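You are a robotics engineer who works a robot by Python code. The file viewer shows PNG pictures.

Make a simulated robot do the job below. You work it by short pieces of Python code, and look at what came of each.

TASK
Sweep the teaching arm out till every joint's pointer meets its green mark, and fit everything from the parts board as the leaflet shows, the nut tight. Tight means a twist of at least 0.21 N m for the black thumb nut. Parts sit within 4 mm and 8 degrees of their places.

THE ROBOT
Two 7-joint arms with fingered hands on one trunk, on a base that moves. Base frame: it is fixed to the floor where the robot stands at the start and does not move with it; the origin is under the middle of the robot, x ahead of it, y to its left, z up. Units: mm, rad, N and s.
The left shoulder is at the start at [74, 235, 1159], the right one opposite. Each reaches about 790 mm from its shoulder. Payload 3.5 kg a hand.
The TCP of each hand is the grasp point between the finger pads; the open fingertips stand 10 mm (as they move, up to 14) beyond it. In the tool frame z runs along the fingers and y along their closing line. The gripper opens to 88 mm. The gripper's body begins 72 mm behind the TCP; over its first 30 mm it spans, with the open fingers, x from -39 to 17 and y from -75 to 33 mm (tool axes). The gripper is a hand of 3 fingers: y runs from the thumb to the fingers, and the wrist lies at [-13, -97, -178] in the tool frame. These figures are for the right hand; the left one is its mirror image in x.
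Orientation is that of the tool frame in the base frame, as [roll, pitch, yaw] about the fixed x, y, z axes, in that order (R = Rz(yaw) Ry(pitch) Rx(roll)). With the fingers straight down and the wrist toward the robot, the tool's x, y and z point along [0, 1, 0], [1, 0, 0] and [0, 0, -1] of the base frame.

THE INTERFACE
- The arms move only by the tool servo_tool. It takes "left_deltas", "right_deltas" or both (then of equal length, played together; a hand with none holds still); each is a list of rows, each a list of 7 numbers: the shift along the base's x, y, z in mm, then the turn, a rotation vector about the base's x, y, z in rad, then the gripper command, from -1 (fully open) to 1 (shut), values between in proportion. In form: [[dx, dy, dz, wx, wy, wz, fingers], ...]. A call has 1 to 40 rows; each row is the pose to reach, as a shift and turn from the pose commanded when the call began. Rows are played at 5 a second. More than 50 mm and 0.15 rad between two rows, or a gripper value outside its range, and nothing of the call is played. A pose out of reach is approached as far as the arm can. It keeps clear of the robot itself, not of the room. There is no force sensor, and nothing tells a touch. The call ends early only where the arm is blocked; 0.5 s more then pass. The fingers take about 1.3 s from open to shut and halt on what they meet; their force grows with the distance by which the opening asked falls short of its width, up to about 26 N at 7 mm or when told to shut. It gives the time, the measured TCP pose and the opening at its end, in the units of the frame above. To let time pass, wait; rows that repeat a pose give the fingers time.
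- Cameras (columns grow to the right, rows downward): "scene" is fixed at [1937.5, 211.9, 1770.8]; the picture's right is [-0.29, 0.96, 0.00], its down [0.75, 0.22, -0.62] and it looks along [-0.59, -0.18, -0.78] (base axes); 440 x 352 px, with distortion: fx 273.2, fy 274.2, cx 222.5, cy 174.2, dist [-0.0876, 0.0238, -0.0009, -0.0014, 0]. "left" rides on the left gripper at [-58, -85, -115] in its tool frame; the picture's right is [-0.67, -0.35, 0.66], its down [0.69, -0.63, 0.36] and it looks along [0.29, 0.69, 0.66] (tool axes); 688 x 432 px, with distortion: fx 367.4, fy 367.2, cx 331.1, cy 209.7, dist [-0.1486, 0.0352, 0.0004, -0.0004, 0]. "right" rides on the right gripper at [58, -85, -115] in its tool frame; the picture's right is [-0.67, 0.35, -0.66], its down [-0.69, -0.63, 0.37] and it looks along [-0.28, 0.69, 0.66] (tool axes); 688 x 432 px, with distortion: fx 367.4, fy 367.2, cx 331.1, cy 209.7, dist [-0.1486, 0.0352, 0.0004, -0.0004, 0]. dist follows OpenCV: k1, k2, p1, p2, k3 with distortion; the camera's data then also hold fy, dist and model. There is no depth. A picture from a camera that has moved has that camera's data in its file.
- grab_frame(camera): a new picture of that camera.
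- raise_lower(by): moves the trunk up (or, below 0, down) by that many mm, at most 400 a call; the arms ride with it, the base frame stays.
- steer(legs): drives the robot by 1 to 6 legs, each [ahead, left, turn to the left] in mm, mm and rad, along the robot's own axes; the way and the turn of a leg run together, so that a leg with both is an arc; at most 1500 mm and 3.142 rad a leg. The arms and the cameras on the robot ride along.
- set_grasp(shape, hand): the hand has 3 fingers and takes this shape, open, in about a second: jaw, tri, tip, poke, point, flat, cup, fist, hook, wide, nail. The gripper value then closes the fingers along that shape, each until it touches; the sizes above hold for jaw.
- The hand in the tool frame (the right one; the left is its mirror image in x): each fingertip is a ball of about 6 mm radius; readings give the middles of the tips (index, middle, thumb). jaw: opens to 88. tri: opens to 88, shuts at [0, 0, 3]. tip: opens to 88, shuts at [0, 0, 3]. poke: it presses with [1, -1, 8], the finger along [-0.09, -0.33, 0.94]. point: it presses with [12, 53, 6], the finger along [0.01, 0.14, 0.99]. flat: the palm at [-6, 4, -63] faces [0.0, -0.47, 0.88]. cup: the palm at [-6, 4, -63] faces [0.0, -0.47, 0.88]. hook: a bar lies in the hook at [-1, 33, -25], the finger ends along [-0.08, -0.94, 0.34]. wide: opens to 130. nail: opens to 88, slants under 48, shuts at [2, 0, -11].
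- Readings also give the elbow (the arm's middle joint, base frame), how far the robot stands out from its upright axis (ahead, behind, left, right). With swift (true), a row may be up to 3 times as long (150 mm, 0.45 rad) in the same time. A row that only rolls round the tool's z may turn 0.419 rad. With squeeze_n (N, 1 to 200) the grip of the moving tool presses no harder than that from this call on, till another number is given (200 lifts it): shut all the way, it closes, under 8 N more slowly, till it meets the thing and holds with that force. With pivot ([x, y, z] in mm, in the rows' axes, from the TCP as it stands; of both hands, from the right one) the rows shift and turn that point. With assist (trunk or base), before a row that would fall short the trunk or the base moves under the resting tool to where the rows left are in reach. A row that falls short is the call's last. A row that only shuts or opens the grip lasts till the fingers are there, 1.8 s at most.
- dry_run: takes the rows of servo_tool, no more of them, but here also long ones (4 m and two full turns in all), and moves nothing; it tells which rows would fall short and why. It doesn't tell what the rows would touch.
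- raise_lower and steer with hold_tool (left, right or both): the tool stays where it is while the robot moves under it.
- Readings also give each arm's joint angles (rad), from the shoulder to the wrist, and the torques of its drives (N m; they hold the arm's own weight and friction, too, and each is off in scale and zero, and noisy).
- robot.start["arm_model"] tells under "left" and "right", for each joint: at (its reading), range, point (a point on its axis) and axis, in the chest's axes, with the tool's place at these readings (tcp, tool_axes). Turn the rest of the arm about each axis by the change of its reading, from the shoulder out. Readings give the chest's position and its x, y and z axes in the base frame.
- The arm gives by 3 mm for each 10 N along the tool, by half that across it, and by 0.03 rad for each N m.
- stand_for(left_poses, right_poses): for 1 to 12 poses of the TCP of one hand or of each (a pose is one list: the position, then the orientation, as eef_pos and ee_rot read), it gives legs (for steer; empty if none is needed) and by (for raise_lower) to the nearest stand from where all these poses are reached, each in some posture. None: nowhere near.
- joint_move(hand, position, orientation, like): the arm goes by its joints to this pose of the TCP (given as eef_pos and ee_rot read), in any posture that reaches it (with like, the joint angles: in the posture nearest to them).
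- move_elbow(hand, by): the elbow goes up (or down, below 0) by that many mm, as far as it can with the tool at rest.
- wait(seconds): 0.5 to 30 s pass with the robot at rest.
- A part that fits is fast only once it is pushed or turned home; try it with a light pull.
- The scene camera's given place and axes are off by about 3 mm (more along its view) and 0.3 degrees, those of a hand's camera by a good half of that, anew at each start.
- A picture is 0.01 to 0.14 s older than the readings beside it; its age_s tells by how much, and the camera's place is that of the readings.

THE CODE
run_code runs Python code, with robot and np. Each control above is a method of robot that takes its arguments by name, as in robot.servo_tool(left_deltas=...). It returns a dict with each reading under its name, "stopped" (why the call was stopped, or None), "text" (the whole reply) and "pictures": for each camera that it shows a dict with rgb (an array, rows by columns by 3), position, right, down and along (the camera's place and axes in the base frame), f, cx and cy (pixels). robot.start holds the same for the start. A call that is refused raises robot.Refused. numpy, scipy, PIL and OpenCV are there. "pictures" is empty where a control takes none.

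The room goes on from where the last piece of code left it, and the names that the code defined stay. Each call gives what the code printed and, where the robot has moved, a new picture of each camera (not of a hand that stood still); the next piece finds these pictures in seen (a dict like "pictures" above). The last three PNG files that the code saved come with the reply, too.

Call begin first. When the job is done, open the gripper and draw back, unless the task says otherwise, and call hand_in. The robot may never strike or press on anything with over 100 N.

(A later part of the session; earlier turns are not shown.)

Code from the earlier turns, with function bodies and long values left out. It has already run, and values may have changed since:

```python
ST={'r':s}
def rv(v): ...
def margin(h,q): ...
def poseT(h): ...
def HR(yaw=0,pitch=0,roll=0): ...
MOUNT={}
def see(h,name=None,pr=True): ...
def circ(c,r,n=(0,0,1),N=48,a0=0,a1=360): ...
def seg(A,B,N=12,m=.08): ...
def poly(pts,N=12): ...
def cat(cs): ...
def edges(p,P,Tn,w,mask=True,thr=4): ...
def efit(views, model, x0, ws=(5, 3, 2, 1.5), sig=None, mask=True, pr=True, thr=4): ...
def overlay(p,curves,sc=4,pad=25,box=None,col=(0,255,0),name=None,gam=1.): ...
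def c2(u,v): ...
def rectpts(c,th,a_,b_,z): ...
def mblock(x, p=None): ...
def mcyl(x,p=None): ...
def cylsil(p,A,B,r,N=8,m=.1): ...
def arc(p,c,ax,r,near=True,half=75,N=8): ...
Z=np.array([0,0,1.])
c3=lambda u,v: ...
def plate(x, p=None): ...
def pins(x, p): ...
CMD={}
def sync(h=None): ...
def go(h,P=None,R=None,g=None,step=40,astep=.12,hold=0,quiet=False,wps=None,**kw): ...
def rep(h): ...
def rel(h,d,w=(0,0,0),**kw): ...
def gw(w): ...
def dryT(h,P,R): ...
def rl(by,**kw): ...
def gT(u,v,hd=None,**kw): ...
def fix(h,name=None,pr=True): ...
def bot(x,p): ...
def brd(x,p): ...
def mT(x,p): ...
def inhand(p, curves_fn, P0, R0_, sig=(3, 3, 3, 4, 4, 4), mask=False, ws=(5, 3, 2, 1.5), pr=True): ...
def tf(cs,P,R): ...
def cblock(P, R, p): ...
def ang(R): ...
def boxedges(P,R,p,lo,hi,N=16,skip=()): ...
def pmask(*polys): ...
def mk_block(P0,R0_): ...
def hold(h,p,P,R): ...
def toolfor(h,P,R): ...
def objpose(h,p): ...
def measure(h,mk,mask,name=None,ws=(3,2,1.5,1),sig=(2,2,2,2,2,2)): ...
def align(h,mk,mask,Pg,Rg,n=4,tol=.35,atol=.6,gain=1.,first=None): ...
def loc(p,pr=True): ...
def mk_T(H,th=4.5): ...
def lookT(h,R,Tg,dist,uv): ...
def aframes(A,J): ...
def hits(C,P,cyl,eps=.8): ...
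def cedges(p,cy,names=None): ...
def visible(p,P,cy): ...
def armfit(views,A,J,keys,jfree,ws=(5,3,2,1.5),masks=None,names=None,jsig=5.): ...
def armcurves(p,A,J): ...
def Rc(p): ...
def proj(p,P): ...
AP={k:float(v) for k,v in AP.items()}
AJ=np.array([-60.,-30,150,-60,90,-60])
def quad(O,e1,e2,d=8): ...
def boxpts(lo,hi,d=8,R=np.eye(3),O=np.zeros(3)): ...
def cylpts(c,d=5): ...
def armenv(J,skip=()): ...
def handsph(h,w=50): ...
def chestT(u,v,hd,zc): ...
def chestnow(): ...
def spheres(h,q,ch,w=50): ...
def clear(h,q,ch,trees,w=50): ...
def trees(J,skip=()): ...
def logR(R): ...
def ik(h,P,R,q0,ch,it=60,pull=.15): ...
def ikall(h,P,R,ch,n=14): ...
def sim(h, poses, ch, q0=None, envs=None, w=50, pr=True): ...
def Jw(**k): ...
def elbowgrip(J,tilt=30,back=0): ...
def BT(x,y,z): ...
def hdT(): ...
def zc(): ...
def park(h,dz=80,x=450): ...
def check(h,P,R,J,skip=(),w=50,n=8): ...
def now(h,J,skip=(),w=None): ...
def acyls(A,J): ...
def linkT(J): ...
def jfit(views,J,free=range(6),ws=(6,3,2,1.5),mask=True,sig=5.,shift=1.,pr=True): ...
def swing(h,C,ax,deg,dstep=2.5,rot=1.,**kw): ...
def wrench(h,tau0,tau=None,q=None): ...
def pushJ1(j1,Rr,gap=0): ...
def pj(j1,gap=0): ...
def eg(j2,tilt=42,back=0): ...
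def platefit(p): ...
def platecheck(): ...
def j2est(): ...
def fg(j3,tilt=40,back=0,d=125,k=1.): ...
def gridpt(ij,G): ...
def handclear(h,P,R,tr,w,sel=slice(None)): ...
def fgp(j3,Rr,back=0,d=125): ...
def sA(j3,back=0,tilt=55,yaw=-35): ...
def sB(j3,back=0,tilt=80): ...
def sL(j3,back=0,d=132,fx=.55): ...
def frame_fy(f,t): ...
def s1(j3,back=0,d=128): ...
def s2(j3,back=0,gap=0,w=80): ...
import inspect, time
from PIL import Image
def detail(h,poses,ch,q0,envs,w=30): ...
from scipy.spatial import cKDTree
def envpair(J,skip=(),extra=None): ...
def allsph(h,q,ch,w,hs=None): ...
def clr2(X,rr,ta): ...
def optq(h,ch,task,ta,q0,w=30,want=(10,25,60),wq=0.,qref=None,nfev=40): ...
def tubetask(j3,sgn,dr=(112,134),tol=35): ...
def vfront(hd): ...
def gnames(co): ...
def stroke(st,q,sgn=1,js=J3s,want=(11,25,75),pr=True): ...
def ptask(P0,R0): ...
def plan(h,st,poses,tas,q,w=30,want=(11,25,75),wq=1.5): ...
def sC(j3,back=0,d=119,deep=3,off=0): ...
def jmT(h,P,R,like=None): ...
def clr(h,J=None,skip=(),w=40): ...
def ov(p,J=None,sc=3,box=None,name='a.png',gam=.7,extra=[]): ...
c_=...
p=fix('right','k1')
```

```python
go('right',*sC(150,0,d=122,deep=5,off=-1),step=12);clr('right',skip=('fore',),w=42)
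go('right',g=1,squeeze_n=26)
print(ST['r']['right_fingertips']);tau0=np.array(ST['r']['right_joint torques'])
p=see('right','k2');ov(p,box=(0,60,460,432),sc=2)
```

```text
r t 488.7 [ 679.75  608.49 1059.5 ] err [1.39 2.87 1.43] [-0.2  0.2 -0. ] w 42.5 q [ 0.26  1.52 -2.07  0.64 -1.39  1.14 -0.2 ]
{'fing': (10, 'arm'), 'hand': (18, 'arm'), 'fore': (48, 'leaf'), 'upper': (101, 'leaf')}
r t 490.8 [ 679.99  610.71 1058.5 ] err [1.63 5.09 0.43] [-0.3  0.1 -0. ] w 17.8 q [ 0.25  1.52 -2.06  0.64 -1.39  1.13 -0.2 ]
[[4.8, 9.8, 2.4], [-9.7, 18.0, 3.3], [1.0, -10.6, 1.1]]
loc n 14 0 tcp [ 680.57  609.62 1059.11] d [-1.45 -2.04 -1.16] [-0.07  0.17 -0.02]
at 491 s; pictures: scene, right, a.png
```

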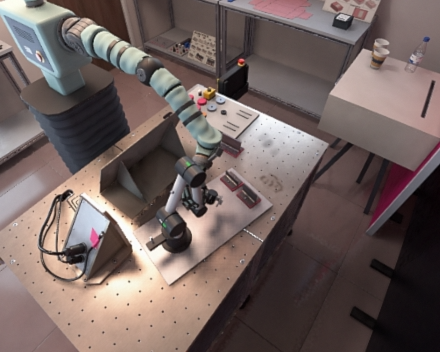

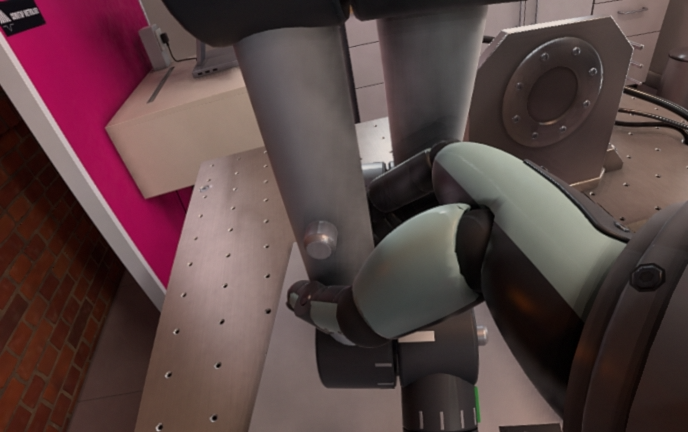

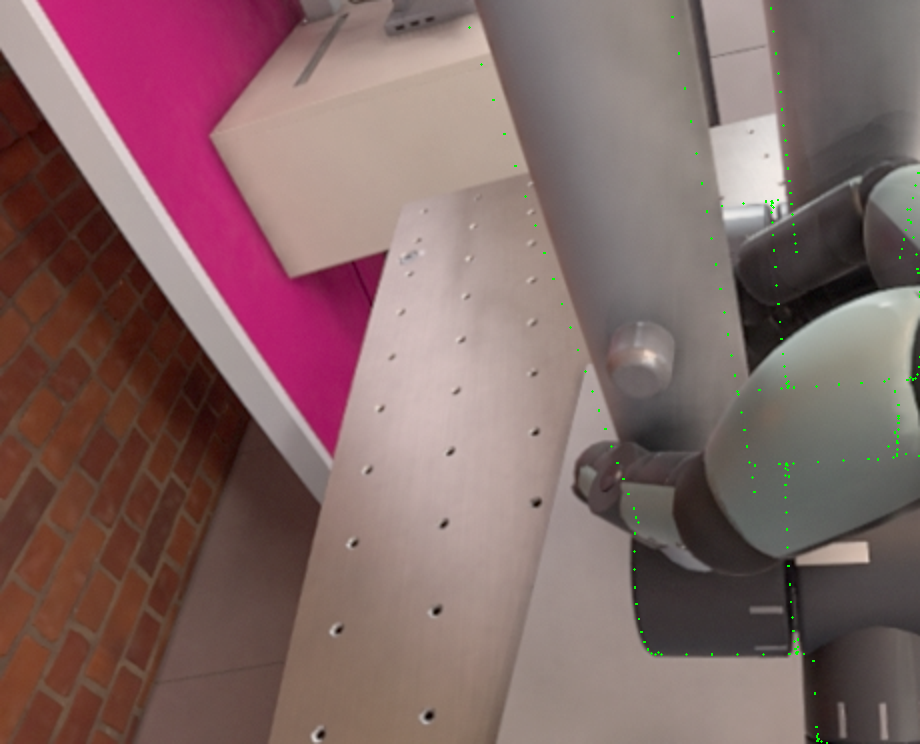

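```python
def sweep3(j0,j1,ds=2.5,**kw):
    n=int(np.ceil(abs(j1-j0)/ds));return go('right',wps=[(*sC(j,0,d=122,deep=5,off=-1),None) for j in np.linspace(j0,j1,n+1)[1:]],**kw)
sweep3(150,135);print(ST['r']['right_fingertips'],wrench('right',tau0));clr('right',Jw(j3=138),skip=('fore',),w=20)
p=see('right','k3');J=jfit([p],Jw(j3=139),free=[0,1,2],shift=1.5);ov(p,J,box=(0,0,520,432),sc=2)
```

```text
r t 494.5 [ 656.87  623.42 1061.2 ] err [ 9.3  10.12 -1.33] [-0.1  0.8  0.8] w 13.9 q [ 0.25  1.55 -1.97  0.58 -1.26  1.13 -0.14]
[[11.6, 8.3, 0.6], [-7.7, 15.4, 2.6], [2.7, -0.7, -2.3]] (array([-18.09,  -1.41,   9.4 ]), array([-18.16,   5.79,   7.41,  -0.89,  -0.24,  -1.17]))
{'fing': (7, 'arm'), 'hand': (31, 'arm'), 'fore': (65, 'leaf'), 'upper': (107, 'leaf')}
loc n 20 0 tcp [ 655.1   622.12 1061.4 ] d [-0.96 -1.71 -0.86] [-0.1   0.05 -0.09]
J [  0.27  30.32 139.14 -60.    90.   -60.  ] shift [-1.02 -0.99 -0.13] n 111 in 0.78
at 495 s; pictures: scene, right, left, a.png
```

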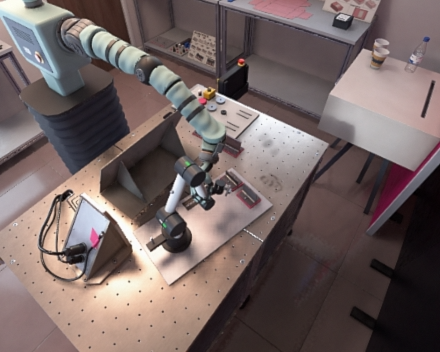

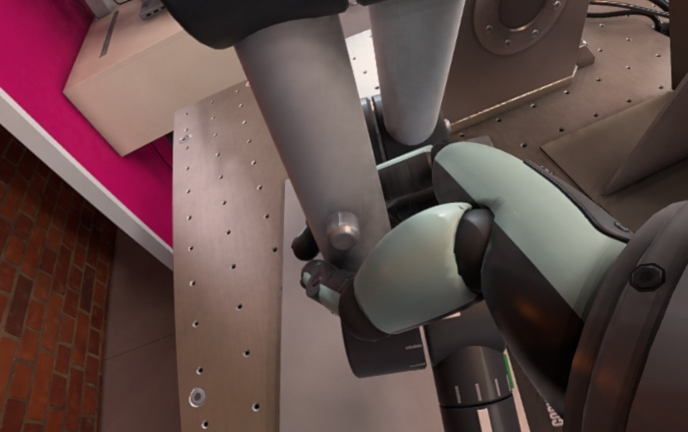

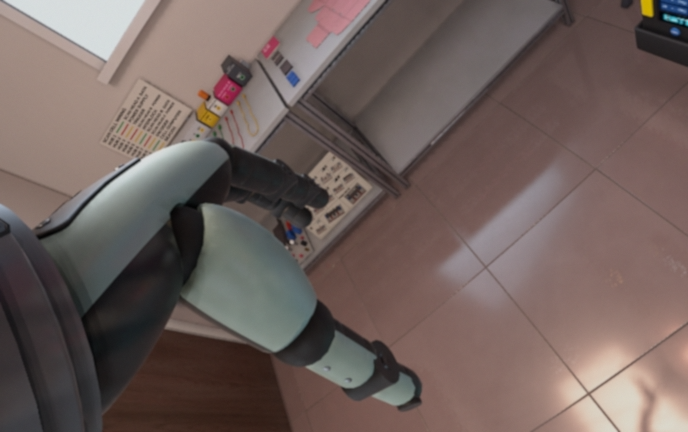

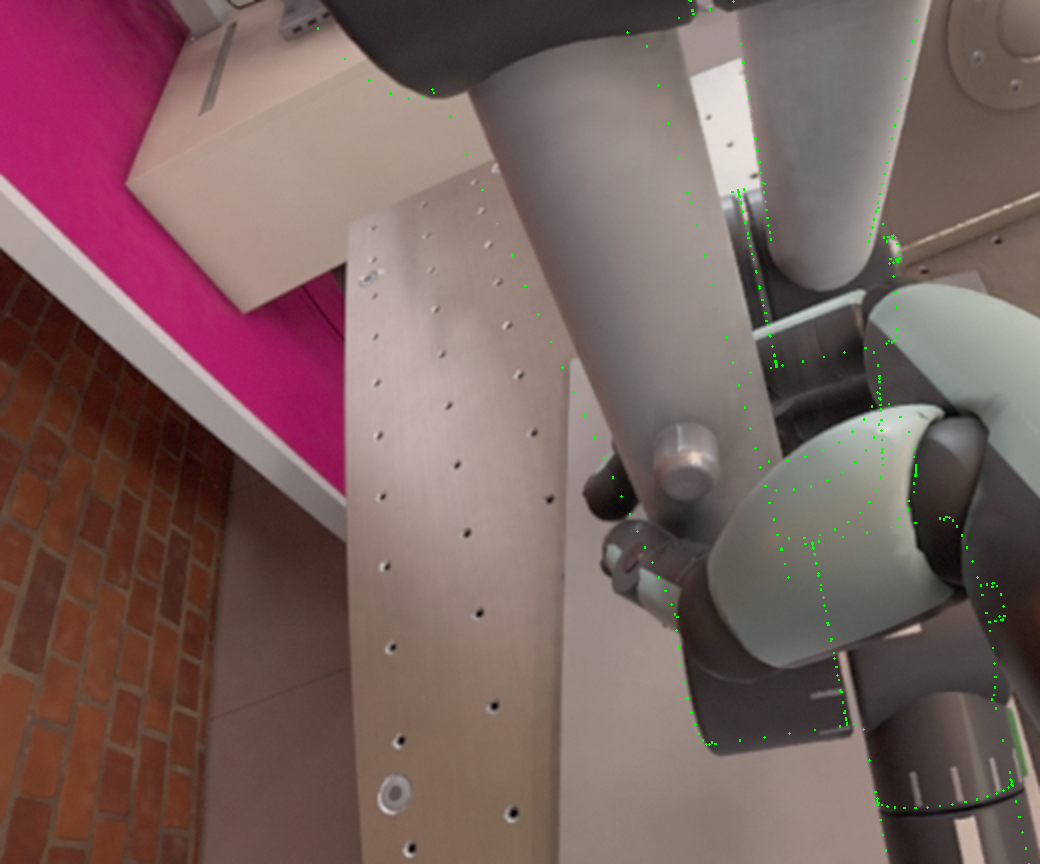

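```python
def sweep3(j0,j1,ds=2.5,deep=12,off=-1,d=122,**kw):
    n=int(np.ceil(abs(j1-j0)/ds));return go('right',wps=[(*sC(j,0,d=d,deep=deep,off=off),None) for j in np.linspace(j0,j1,n+1)[1:]],**kw)
def perr(h):
    P,R=poseT(h);return aframes(AP,AJ)['R1'].T@(P-CMD[h][0])
sweep3(135,114);print(ST['r']['right_fingertips'],wrench('right',tau0),perr('right'));clr('right',Jw(j3=120),skip=('fore',),w=20)
p=see('right','k3');J=jfit([p],Jw(j3=120),free=[0,1,2],shift=1.5);ov(p,J,box=(0,0,520,432),sc=2)
```

```text
r t 499.0 [ 619.24  631.56 1077.5 ] err [ 8.61  2.96 -0.95] [-0.2  0.4  0.9] w 10.7 q [ 0.27  1.61 -1.86  0.56 -1.13  1.1  -0.04]
[[6.0, 10.1, 2.6], [-9.3, 8.0, 0.1], [2.0, 5.0, -3.6]] (array([-24.61,  13.98,   8.87]), array([-24.47,  24.79,   6.02,  -1.33,  -0.1 ,  -1.5 ])) [ 7.67  4.91 -0.95]
{'fing': (5, 'arm'), 'hand': (25, 'arm'), 'fore': (90, 'leaf'), 'upper': (126, 'leaf')}
loc n 23 0 tcp [ 618.17  630.59 1077.89] d [-1.92 -2.23 -0.52] [-0.09  0.04 -0.05]
J [ -0.26  30.6  119.16 -60.    90.   -60.  ] shift [-0.12 -0.97 -0.37] n 170 in 0.48
at 499 s; pictures: scene, right, a.png
```

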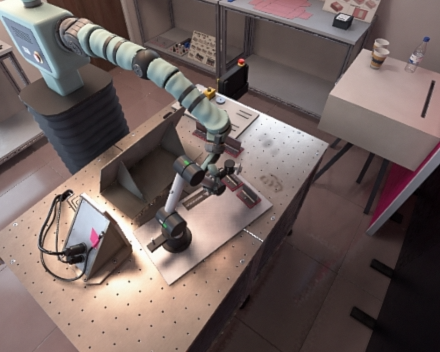

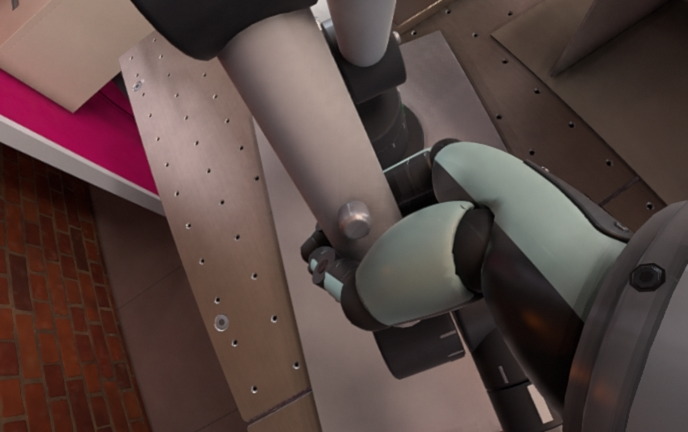

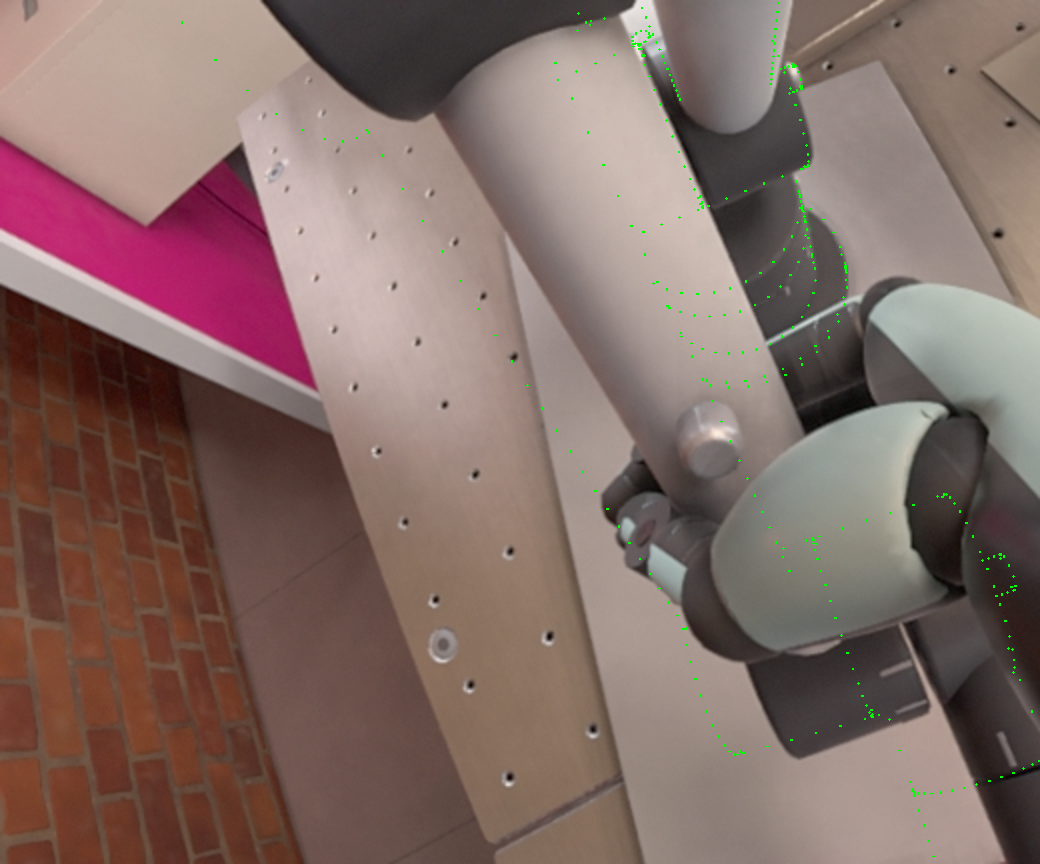

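```python
for j1 in(2,4,6):
    J=jfit([p],Jw(j3=120)+[j1,0,0,0,0,0],free=[0,1,2],shift=1.,ws=(8,4,2,1.5))
ov(p,J,box=(100,0,620,432),sc=2)
```

```text
J [  2.53  30.2  120.1  -60.    90.   -60.  ] shift [-2.36  0.31 -0.05] n 172 in 0.69
J [  3.68  29.85 119.47 -60.    90.   -60.  ] shift [-1.13 -0.07 -2.02] n 167 in 0.60
J [  5.8   29.16 119.37 -60.    90.   -60.  ] shift [-0.07 -0.54 -3.54] n 122 in 0.66
at 499 s; pictures: a.png
```

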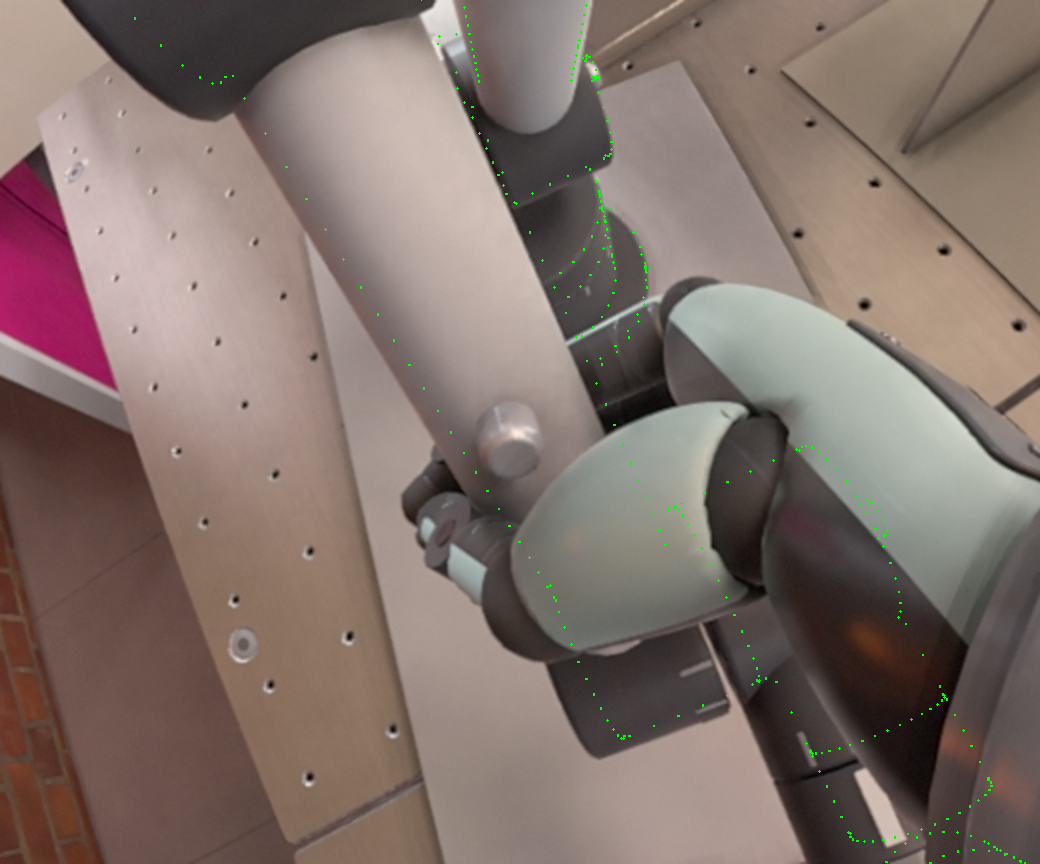

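```python
sweep3(114,119);go('right',g=gw(30));print(ST['r']['right_fingertips'],wrench('right',tau0),perr('right'))
p=see('right','k3')
for j1 in(1,3): J=jfit([p],Jw(j3=120)+[j1,0,0,0,0,0],free=[0,1,2],shift=1.,ws=(8,4,2,1.5))
ov(p,J,box=(100,0,620,432),sc=2)
```

```text
r t 502.0 [ 621.63  631.17 1076.7 ] err [2.26 4.82 4.32] [-0.1  0.4  0.6] w 10.6 q [ 0.25  1.58 -1.88  0.5  -1.15  1.15 -0.11]
r t 503.7 [ 617.01  630.08 1074.2 ] err [-2.36  3.73  1.82] [-0.2  0.2  0.3] w 30.0 q [ 0.26  1.57 -1.88  0.5  -1.15  1.16 -0.11]
[[5.0, 21.1, 2.7], [-8.6, 20.3, 2.3], [0.1, -21.0, 3.1]] (array([-1.91,  3.49,  2.47]), array([ -1.46, -11.19,   5.9 ,   1.95,   0.39,   2.08])) [-3.17  3.07  1.82]
loc n 22 0 tcp [ 616.9   629.2  1074.54] d [-2.46 -1.03 -0.27] [-0.01  0.02 -0.05]
J [  0.69  30.5  119.6  -60.    90.   -60.  ] shift [-1.51 -0.54  1.42] n 137 in 0.56
J [  2.8   30.16 118.94 -60.    90.   -60.  ] shift [ 0.96 -1.54 -2.76] n 148 in 0.59
at 504 s; pictures: scene, right, left, a.png
```

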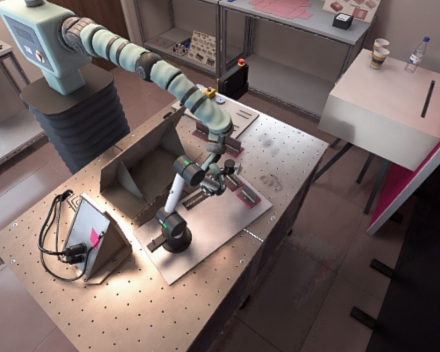

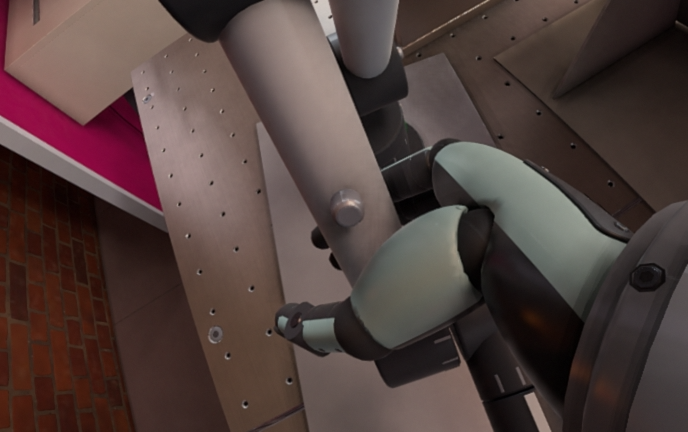

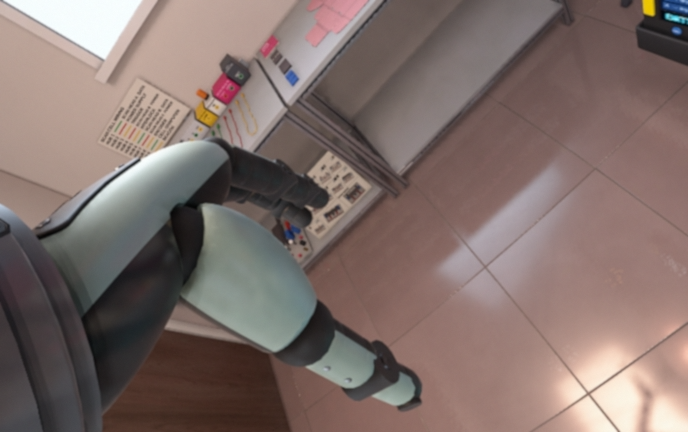

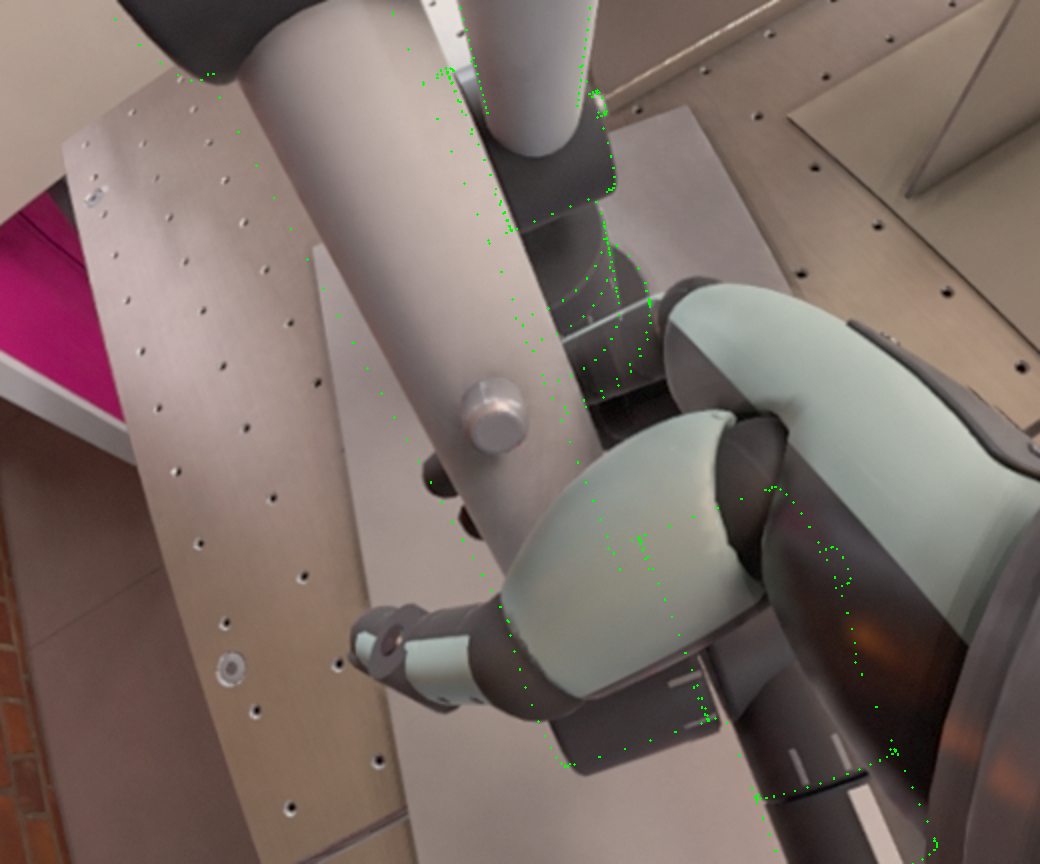

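```python
go('right',*sC(119,0,d=122,deep=5,off=0),step=10)
go('right',g=gw(25));tau0=np.array(ST['r']['right_joint torques'])
sweep3(119,84,deep=5,off=0);print(ST['r']['right_fingertips'],wrench('right',tau0),perr('right'));clr('right',Jw(j3=90),skip=('fore',),w=25)
p=see('right','k3')
for j1 in(0,3): J=jfit([p],Jw(j3=90)+[j1,0,0,0,0,0],free=[0,1,2],shift=1.,ws=(8,4,2,1.5),mask=False)
ov(p,J,box=(100,0,620,432),sc=2)
```

```text
r t 506.3 [ 617.08  623.06 1078.9 ] err [-0.7   2.78  3.27] [-0.2  0.2  0.3] w 30.5 q [ 0.31  1.64 -1.9   0.63 -1.21  1.12 -0.03]
r t 507.1 [ 617.42  623.3  1078.5 ] err [-0.36  3.02  2.87] [-0.2  0.2  0.3] w 23.9 q [ 0.31  1.64 -1.9   0.63 -1.21  1.12 -0.03]
r t 510.3 [ 576.91  636.55 1127.5 ] err [ 6.96  4.35 -3.51] [-0.3  0.1  0.3] w 24.8 q [ 0.35  1.91 -1.79  0.91 -0.95  0.81  0.28]
[[4.8, 21.1, 4.7], [-8.8, 17.7, 2.2], [-0.4, -18.1, 3.3]] (array([-14.61,   8.75,  14.13]), array([-15.57,  16.38,  13.55,  -1.52,  -0.19,  -1.07])) [ 5.73  5.87 -3.51]
{'fing': (8, 'arm'), 'hand': (17, 'arm'), 'fore': (96, 'arm'), 'upper': (209, 'leaf')}
loc n 25 0 tcp [ 574.76  635.83 1126.91] d [-1.88 -0.63 -1.06] [-0.1   0.06  0.04]
J [  0.62  30.29  89.89 -60.    90.   -60.  ] shift [-0.69  1.27 -0.5 ] n 147 in 0.69
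J [  3.42  29.92  89.67 -60.    90.   -60.  ] shift [-0.78  1.3  -0.59] n 177 in 0.66
at 510 s; pictures: scene, right, left, a.png
```

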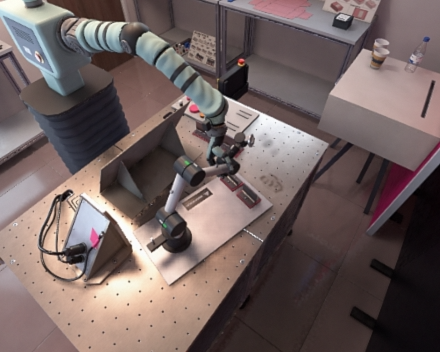

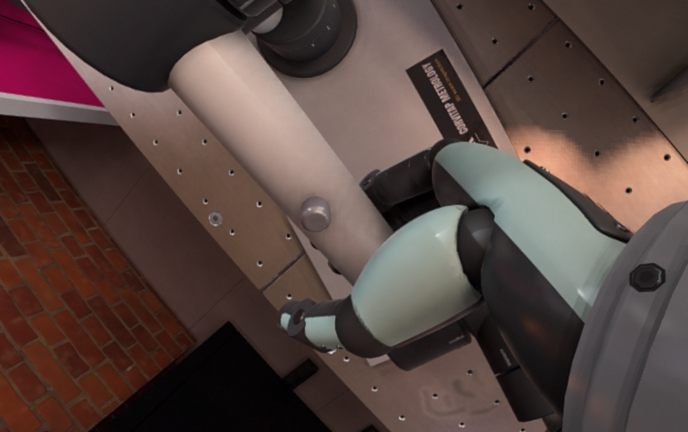

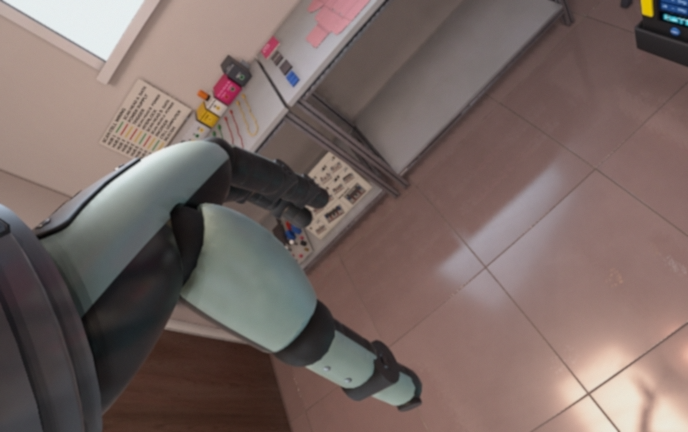

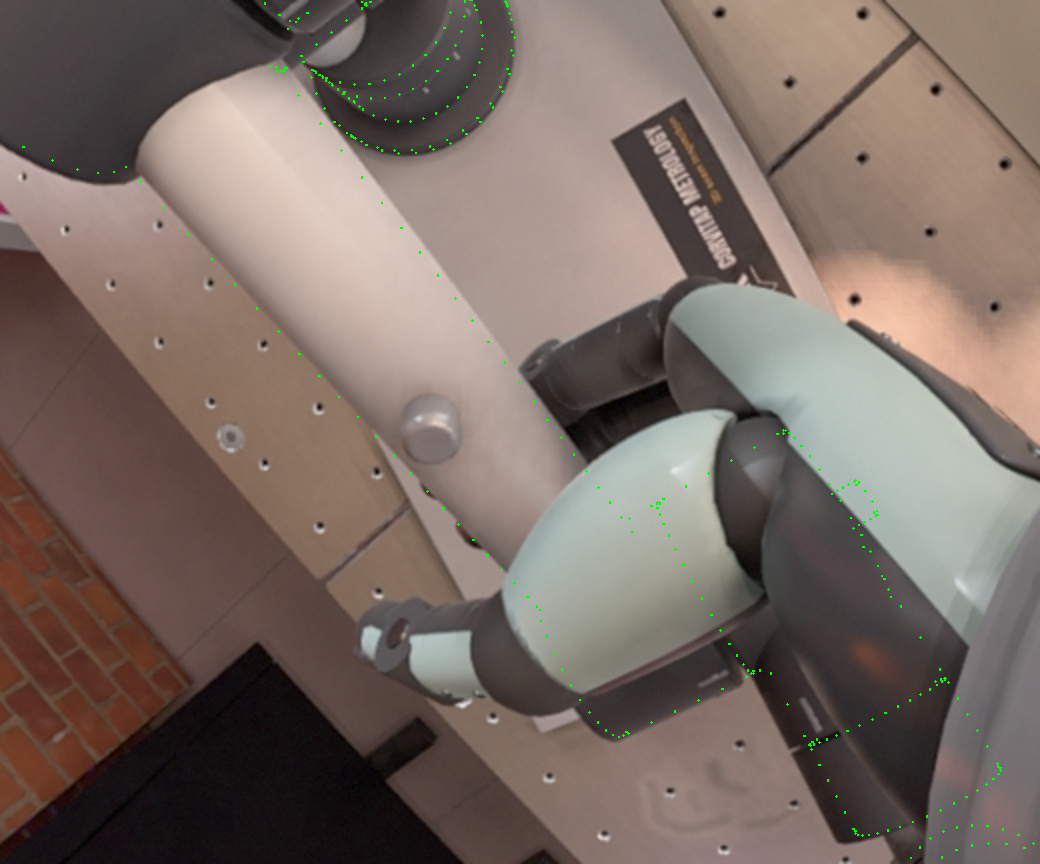

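```python
sweep3(84,66,deep=3,off=0,d=124);print(ST['r']['right_fingertips'],wrench('right',tau0),perr('right'));clr('right',Jw(j3=72)+[3.4,0,0,0,0,0],skip=('fore',),w=25)
p=see('right','k3')
for j2 in(0,-3): J=jfit([p],Jw(j3=72)+[3.4,j2,-j2*1.5,0,0,0],free=[0,1,2],shift=1.,ws=(8,4,2,1.5),mask=False)
ov(p,J,box=(60,0,620,432),sc=2)
```

```text
r t 514.5 [ 562.39  636.56 1165.2 ] err [ 4.68  3.17 -3.52] [-0.1 -0.4  0.5] w 23.8 q [ 0.41  2.08 -1.86  1.08 -0.57  0.58  0.2 ]
[[4.8, 16.6, 3.2], [-8.8, 17.7, 2.2], [-0.4, -18.1, 3.3]] (array([-10.09,  10.43,  11.25]), array([-19.08,  10.27,  13.92,  -0.42,  -2.9 ,  -2.73])) [ 3.79  4.19 -3.52]
{'fing': (9, 'arm'), 'hand': (12, 'arm'), 'fore': (84, 'arm'), 'upper': (250, 'leaf')}
loc n 14 0 tcp [ 560.8   636.8  1165.39] d [-1.88 -0.72 -0.58] [0.03 0.02 0.1 ]
code40:4: RuntimeWarning: invalid value encountered in sqrt
  e=np.cross(ax,d);sn=r/D;cs=np.sqrt(1-sn*sn)
J [  3.23  30.27  72.77 -60.    90.   -60.  ] shift [-1.2  -0.33  1.93] n 69 in 0.48
J [  2.69  24.11  78.52 -60.    90.   -60.  ] shift [-0.28 -3.05 -0.53] n 76 in 0.57
at 515 s; pictures: scene, right, a.png
```

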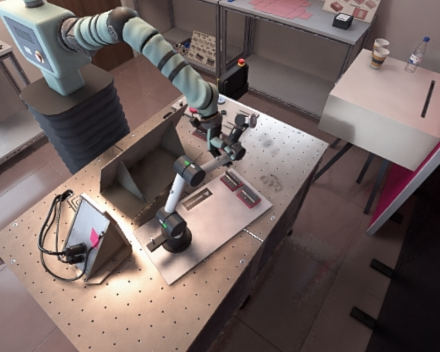

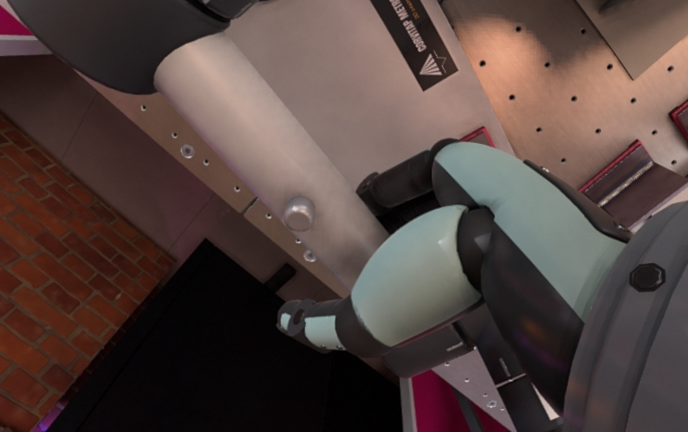

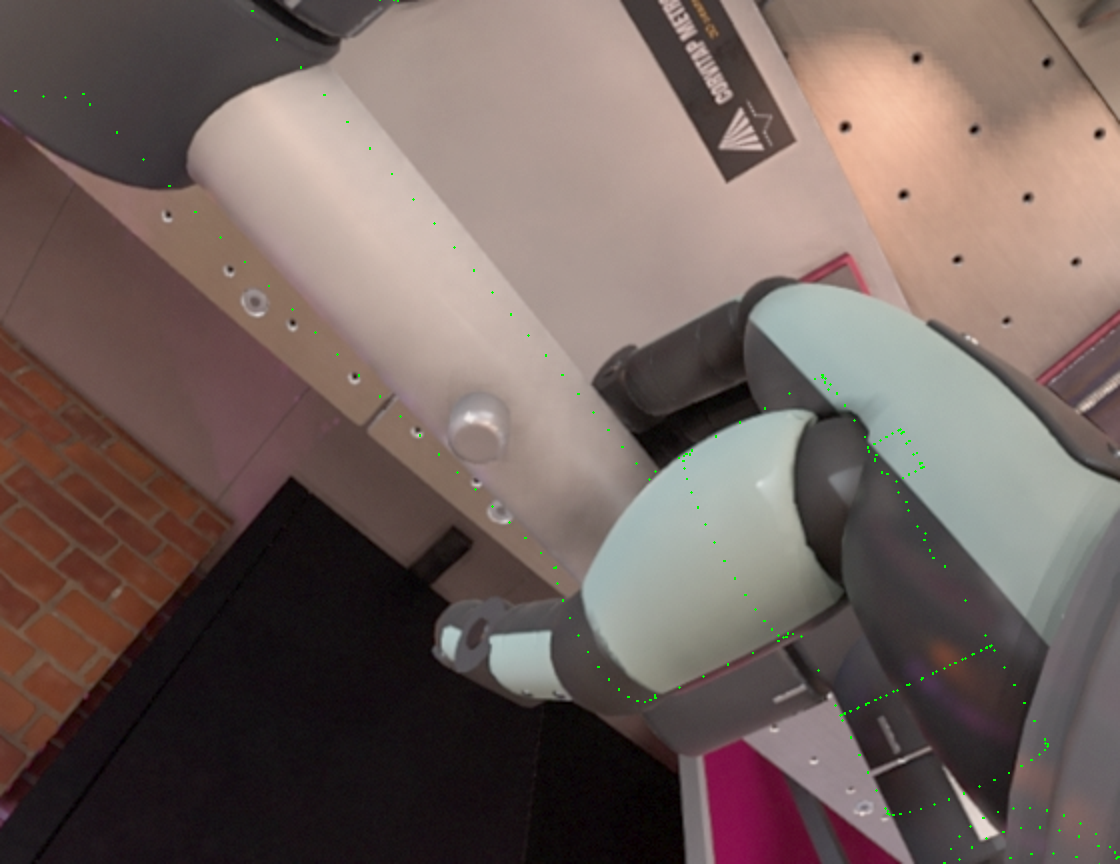

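```python
def sC(j3,back=0,d=119,deep=3,off=0):
    F=aframes(AP,Jw(j3=j3));js=[60,90,120,150]
    f_=F['R1']@np.array([np.interp(j3,js,[-.15,.03,.13,.22]),np.interp(j3,js,[.92,.88,.83,.8]),np.interp(j3,js,[-.38,-.46,-.53,-.56])]);f_/=np.linalg.norm(f_)
    y=np.cross(f_,F['R3'][:,2]);y/=np.linalg.norm(y);y*=np.sign(y@(F['R1'][:,0]-Z));R=np.stack([np.cross(y,f_),y,f_],1)
    return F['E']+F['R3'][:,2]*d+F['R1'][:,1]*AP['yf']+f_*(deep-back)+y*off,R
sweep3(66,56,deep=2,off=0,d=123,ds=2);print(ST['r']['right_fingertips'],wrench('right',tau0),perr('right'))
go('right',*sC(60,0,d=122,deep=2),g=gw(50))
go('right',*sC(60,90,d=120,deep=2),step=20)
p=see('right','k4')
J=jfit([p],Jw(j3=60)+[3.4,0,0,0,0,0],free=[0,1,2,3],shift=1.,ws=(8,4,2,1.5))
ov(p,J,box=(0,0,620,432),sc=2)
```

```text
r t 518.0 [ 560.64  637.51 1186.  ] err [ 2.5   5.16 -4.69] [ 0.  -0.2  0.8] w 25.0 q [ 0.55  2.16 -1.97  1.12 -0.34  0.54  0.06]
[[4.8, 18.7, 3.2], [-8.5, 19.2, 2.9], [-0.4, -18.1, 3.3]] (array([-5.61, 12.97, 10.51]), array([-23.54,   7.99,  19.73,  -1.35,  -5.85,  -5.29])) [ 1.21  5.6  -4.69]
r t 519.4 [ 560.78  635.43 1185.3 ] err [1.96 3.24 3.19] [-0.2  0.1  0.2] w 49.4 q [ 0.51  2.13 -1.95  1.09 -0.39  0.56  0.07]
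r t 521.1 [ 556.28  552.39 1219.4 ] err [1.92 3.77 3.32] [-0.2  0.1  0.1] w 49.4 q [ 0.26  2.44 -1.7   1.61 -0.51  0.35  0.33]
loc n 7 0 tcp [ 555.15  551.99 1218.62] d [-0.95  0.01  0.51] [ 0.    0.11 -0.1 ]
J [  2.97  29.36  62.4  -61.08  90.   -60.  ] shift [-2.69 -1.58  2.98] n 255 in 0.61
at 521 s; pictures: scene, right, left, a.png
```

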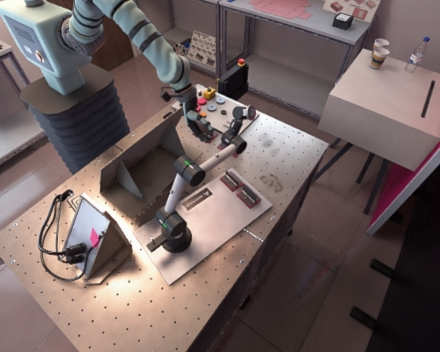

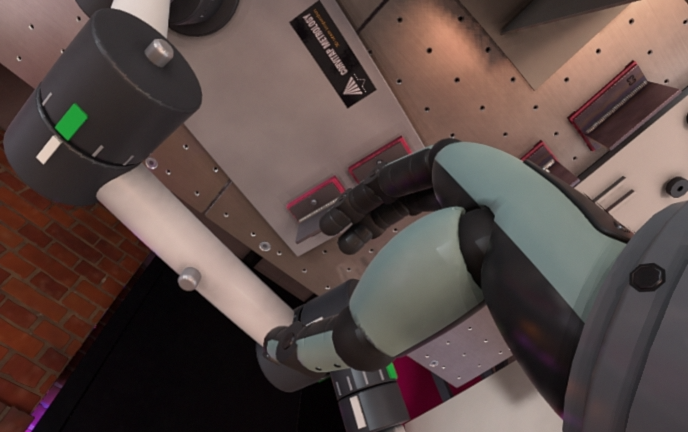

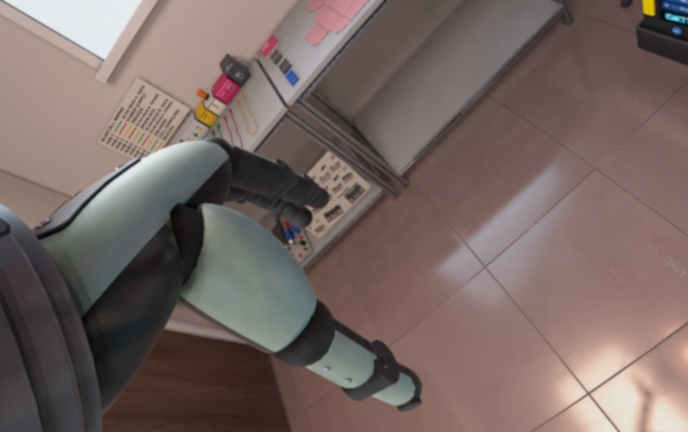

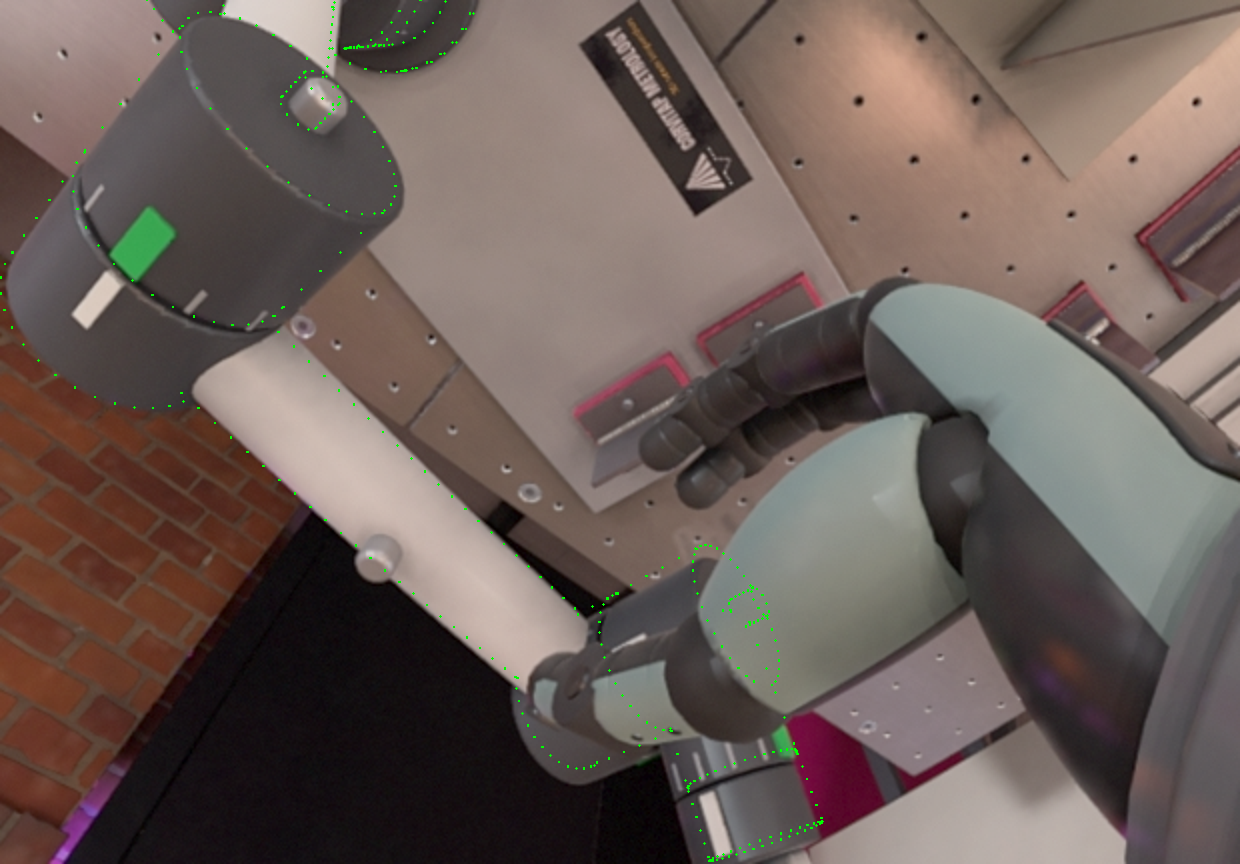

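```python
AJ=np.array([3.4,30,60,-60,90,-60.])
def qnow(h): return np.array(ST['r'][h+'_joint angles'])
def looktask(h,Tg,C,uv=(170,200),wc=.3):
    d=np.array([(uv[0]-331)/367,(uv[1]-210)/367,1]);d/=np.linalg.norm(d);Tg=np.array(Tg,float);C=np.array(C,float)
    if h=='left': d[0]*=-1
    def task(P,R):
        c=P+R@MOUNT[h][0];w=Tg-c;w/=np.linalg.norm(w)
        return np.r_[(c-C)*wc,(R@MOUNT[h][1]@d-w)*150]
    return task
def pathclr(h,P,R,ta,w=50,n=8,q=None,P0=None,R0_=None):
    if P0 is None: P0,R0_=CMD[h]
    wv=logR(R@R0_.T);q=qnow(h) if q is None else q;ch=chestnow();o=[]
    for t in np.linspace(0,1,n+1)[1:]:
        q,e=ik(h,P0+(np.array(P)-P0)*t,rv(wv*t)@R0_,q,ch,pull=0);_,_,X,rr=allsph(h,q,ch,w);d1,d2=clr2(X,rr,ta);o.append((e*300,d1[:25].min(),d1[25:].min(),d2[:18].min(),d2[18:].min(),margin(h,q)))
    o=np.array(o);return np.r_[o[:,0].max(),o[:,1:].min(0)].round(2),q
def look(h,Tg,C,name=None,uv=(170,200),J=None,wq=6,move=True,w=50):
    ta=cKDTree(armenv(AJ if J is None else J));o=optq(h,chestnow(),looktask(h,Tg,C,uv),ta,qnow(h),w=w,want=(40,50,70),wq=wq)
    pc,q=pathclr(h,o['P'],o['R'],ta,w);print('look',o['P'].round(),'t%.1f'%o['t'],o['env'],o['arm'],'path',pc)
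    if move:
        if pc[0]>3 or pc[1:5].min()<15: print('NOT MOVED');return None
        go(h,o['P'],o['R']);return see(h,name)
    return o
p1=look('right',(540,610,1180),(560,330,1330),'k5')
if p1: ov(p1,box=(0,0,460,432),sc=2.5)
```

```text
look [ 556.  433. 1196.] t3.9 (49, 105) (101, 142) path [  9.33  48.91 105.3   44.25  95.12   0.02]
NOT MOVED
at 521 s; pictures: none, as the robot has not moved
```

```python
for C in[(560,330,1330),(440,340,1360),(380,380,1330),(640,350,1400)]:
    o=look('right',(540,610,1180),C,move=False);print(o['q'],o['R'][:,2],dryT('right',o['P'],o['R']))
```

```text
look [ 556.  433. 1196.] t3.9 (49, 105) (101, 142) path [  9.33  48.91 105.3   44.25  95.12   0.02]
[-0.27  2.45 -1.61  2.34  0.05 -1.16 -0.68] [-0.58  0.77 -0.27] every row is in reach
look [ 438.  441. 1238.] t2.0 (75, 150) (126, 190) path [232.63 -20.16  75.23  36.43  91.26   0.02]
[ 0.26  2.45 -1.14  2.13 -2.3   1.32  1.18] [-0.02  0.98 -0.18] every row is in reach
look [ 451.  449. 1211.] t1.3 (77, 114) (111, 174) path [ 18.6   76.97 114.07  38.12  90.04   0.02]
[-0.31  2.45 -0.8   1.99 -2.08  1.35  0.52] [-0.    0.88 -0.47] every row is in reach
look [ 653.  495. 1330.] t1.9 (211, 267) (119, 179) path [ 28.21 157.94 214.04  39.02  91.83   0.02]
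[-0.33  2.45 -2.16  1.66  1.39  1.41  0.79] [-0.06  0.36 -0.93] every row is in reach
at 525 s; pictures: scene
```

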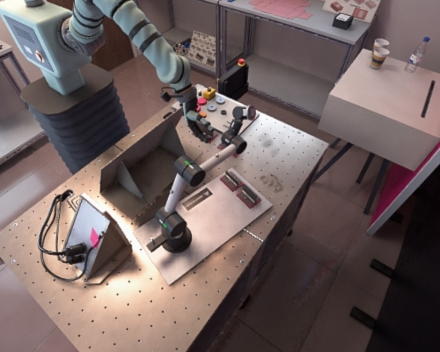

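```python
print(dryT('right',(556,510,1340),CMD['right'][1]))
go('right',(556,510,1340));clr('right')
QP=[1.9,1.4,-1.2,1.9,2.1,-1.75,1.45]
def parkj(h,dz=80,x=450):
    return jmT(h,BT(x,240 if h=='left' else -240,zc()+dz),HR(hdT()),QP)
parkj('right')
gT(540,-450,180);gT(-300,-750,150);gT(-650,-750,90)
```

```text
right hand would fall short: row 2, 3, 4 (row 2: joint 2 at its end (1 is at the shoulder); short by 19.0 mm and 0.0 rad; another posture of the arm reaches the last pose; with assist the robot looks for a place from which the rows are in reach)
r t 528.3 [ 555.03  539.44 1262.8 ] err [ -0.97  29.44 -77.2 ] [-0.3  0.1  0.2] w 50.0 q [ 0.19  2.56 -1.65  1.66 -0.42  0.43  0.22]
{'fing': (53, 'arm'), 'hand': (103, 'arm'), 'fore': (178, 'arm'), 'upper': (333, 'leaf')}
right t 532.0 pos [746.8, -367.8, 1421.3] rot [-3.14, -0.004, -1.923] w 50.0 q [1.904, 1.408, -1.237, 1.862, 2.169, -1.784, 1.466] elb [1079.7, -252.4, 1499.6]  
base [1019.7, -923.0, 2.776] None t 534.4
  T [ 542.47 -449.49] 179.6
base [135.7, -914.5, 2.266] None t 540.8
  T [-288.53 -751.11] 150.3
base [-208.5, -788.6, 1.198] None t 545.7
  T [-655.02 -753.72] 89.1
at 546 s; pictures: scene, right, left
```

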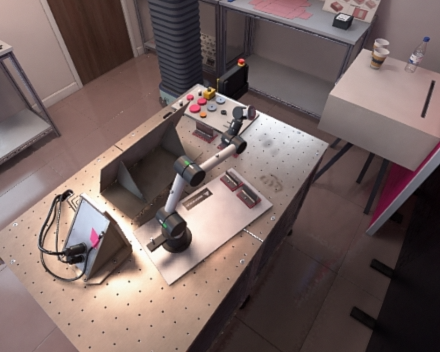

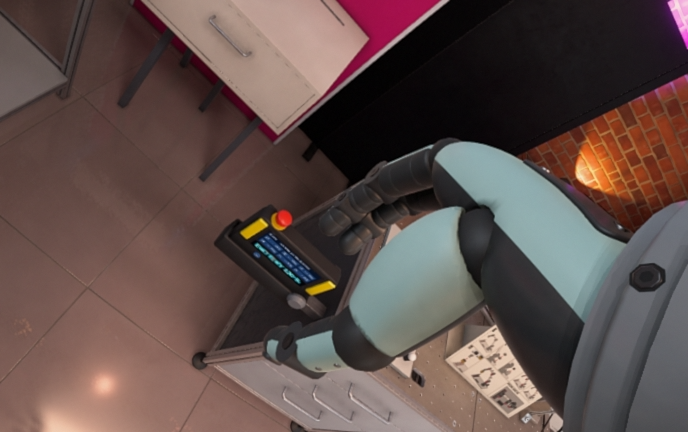

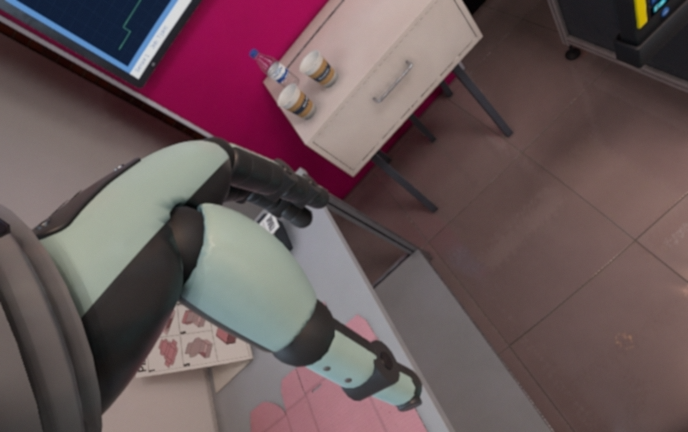

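```python
gT(-650,-750,0);gT(-720,330,0);gT(-480,385,0)
im=robot.grab_frame(camera='scene')['pictures']['scene']['rgb'];Image.fromarray(im).crop((100,40,380,300)).resize((1120,1040),Image.LANCZOS).save('a.png')
```

```text
base [-201.8, -790.2, -0.309] None t 552.0
  T [-648.18 -752.88] 2.8
base [124.8, 256.1, -0.36] None t 558.3
  T [-708.69  341.54] -0.1
base [356.1, 212.2, -0.357] None t 561.1
  T [-476.66  381.42] 0.0
at 561 s; pictures: scene, right, left, a.png
```

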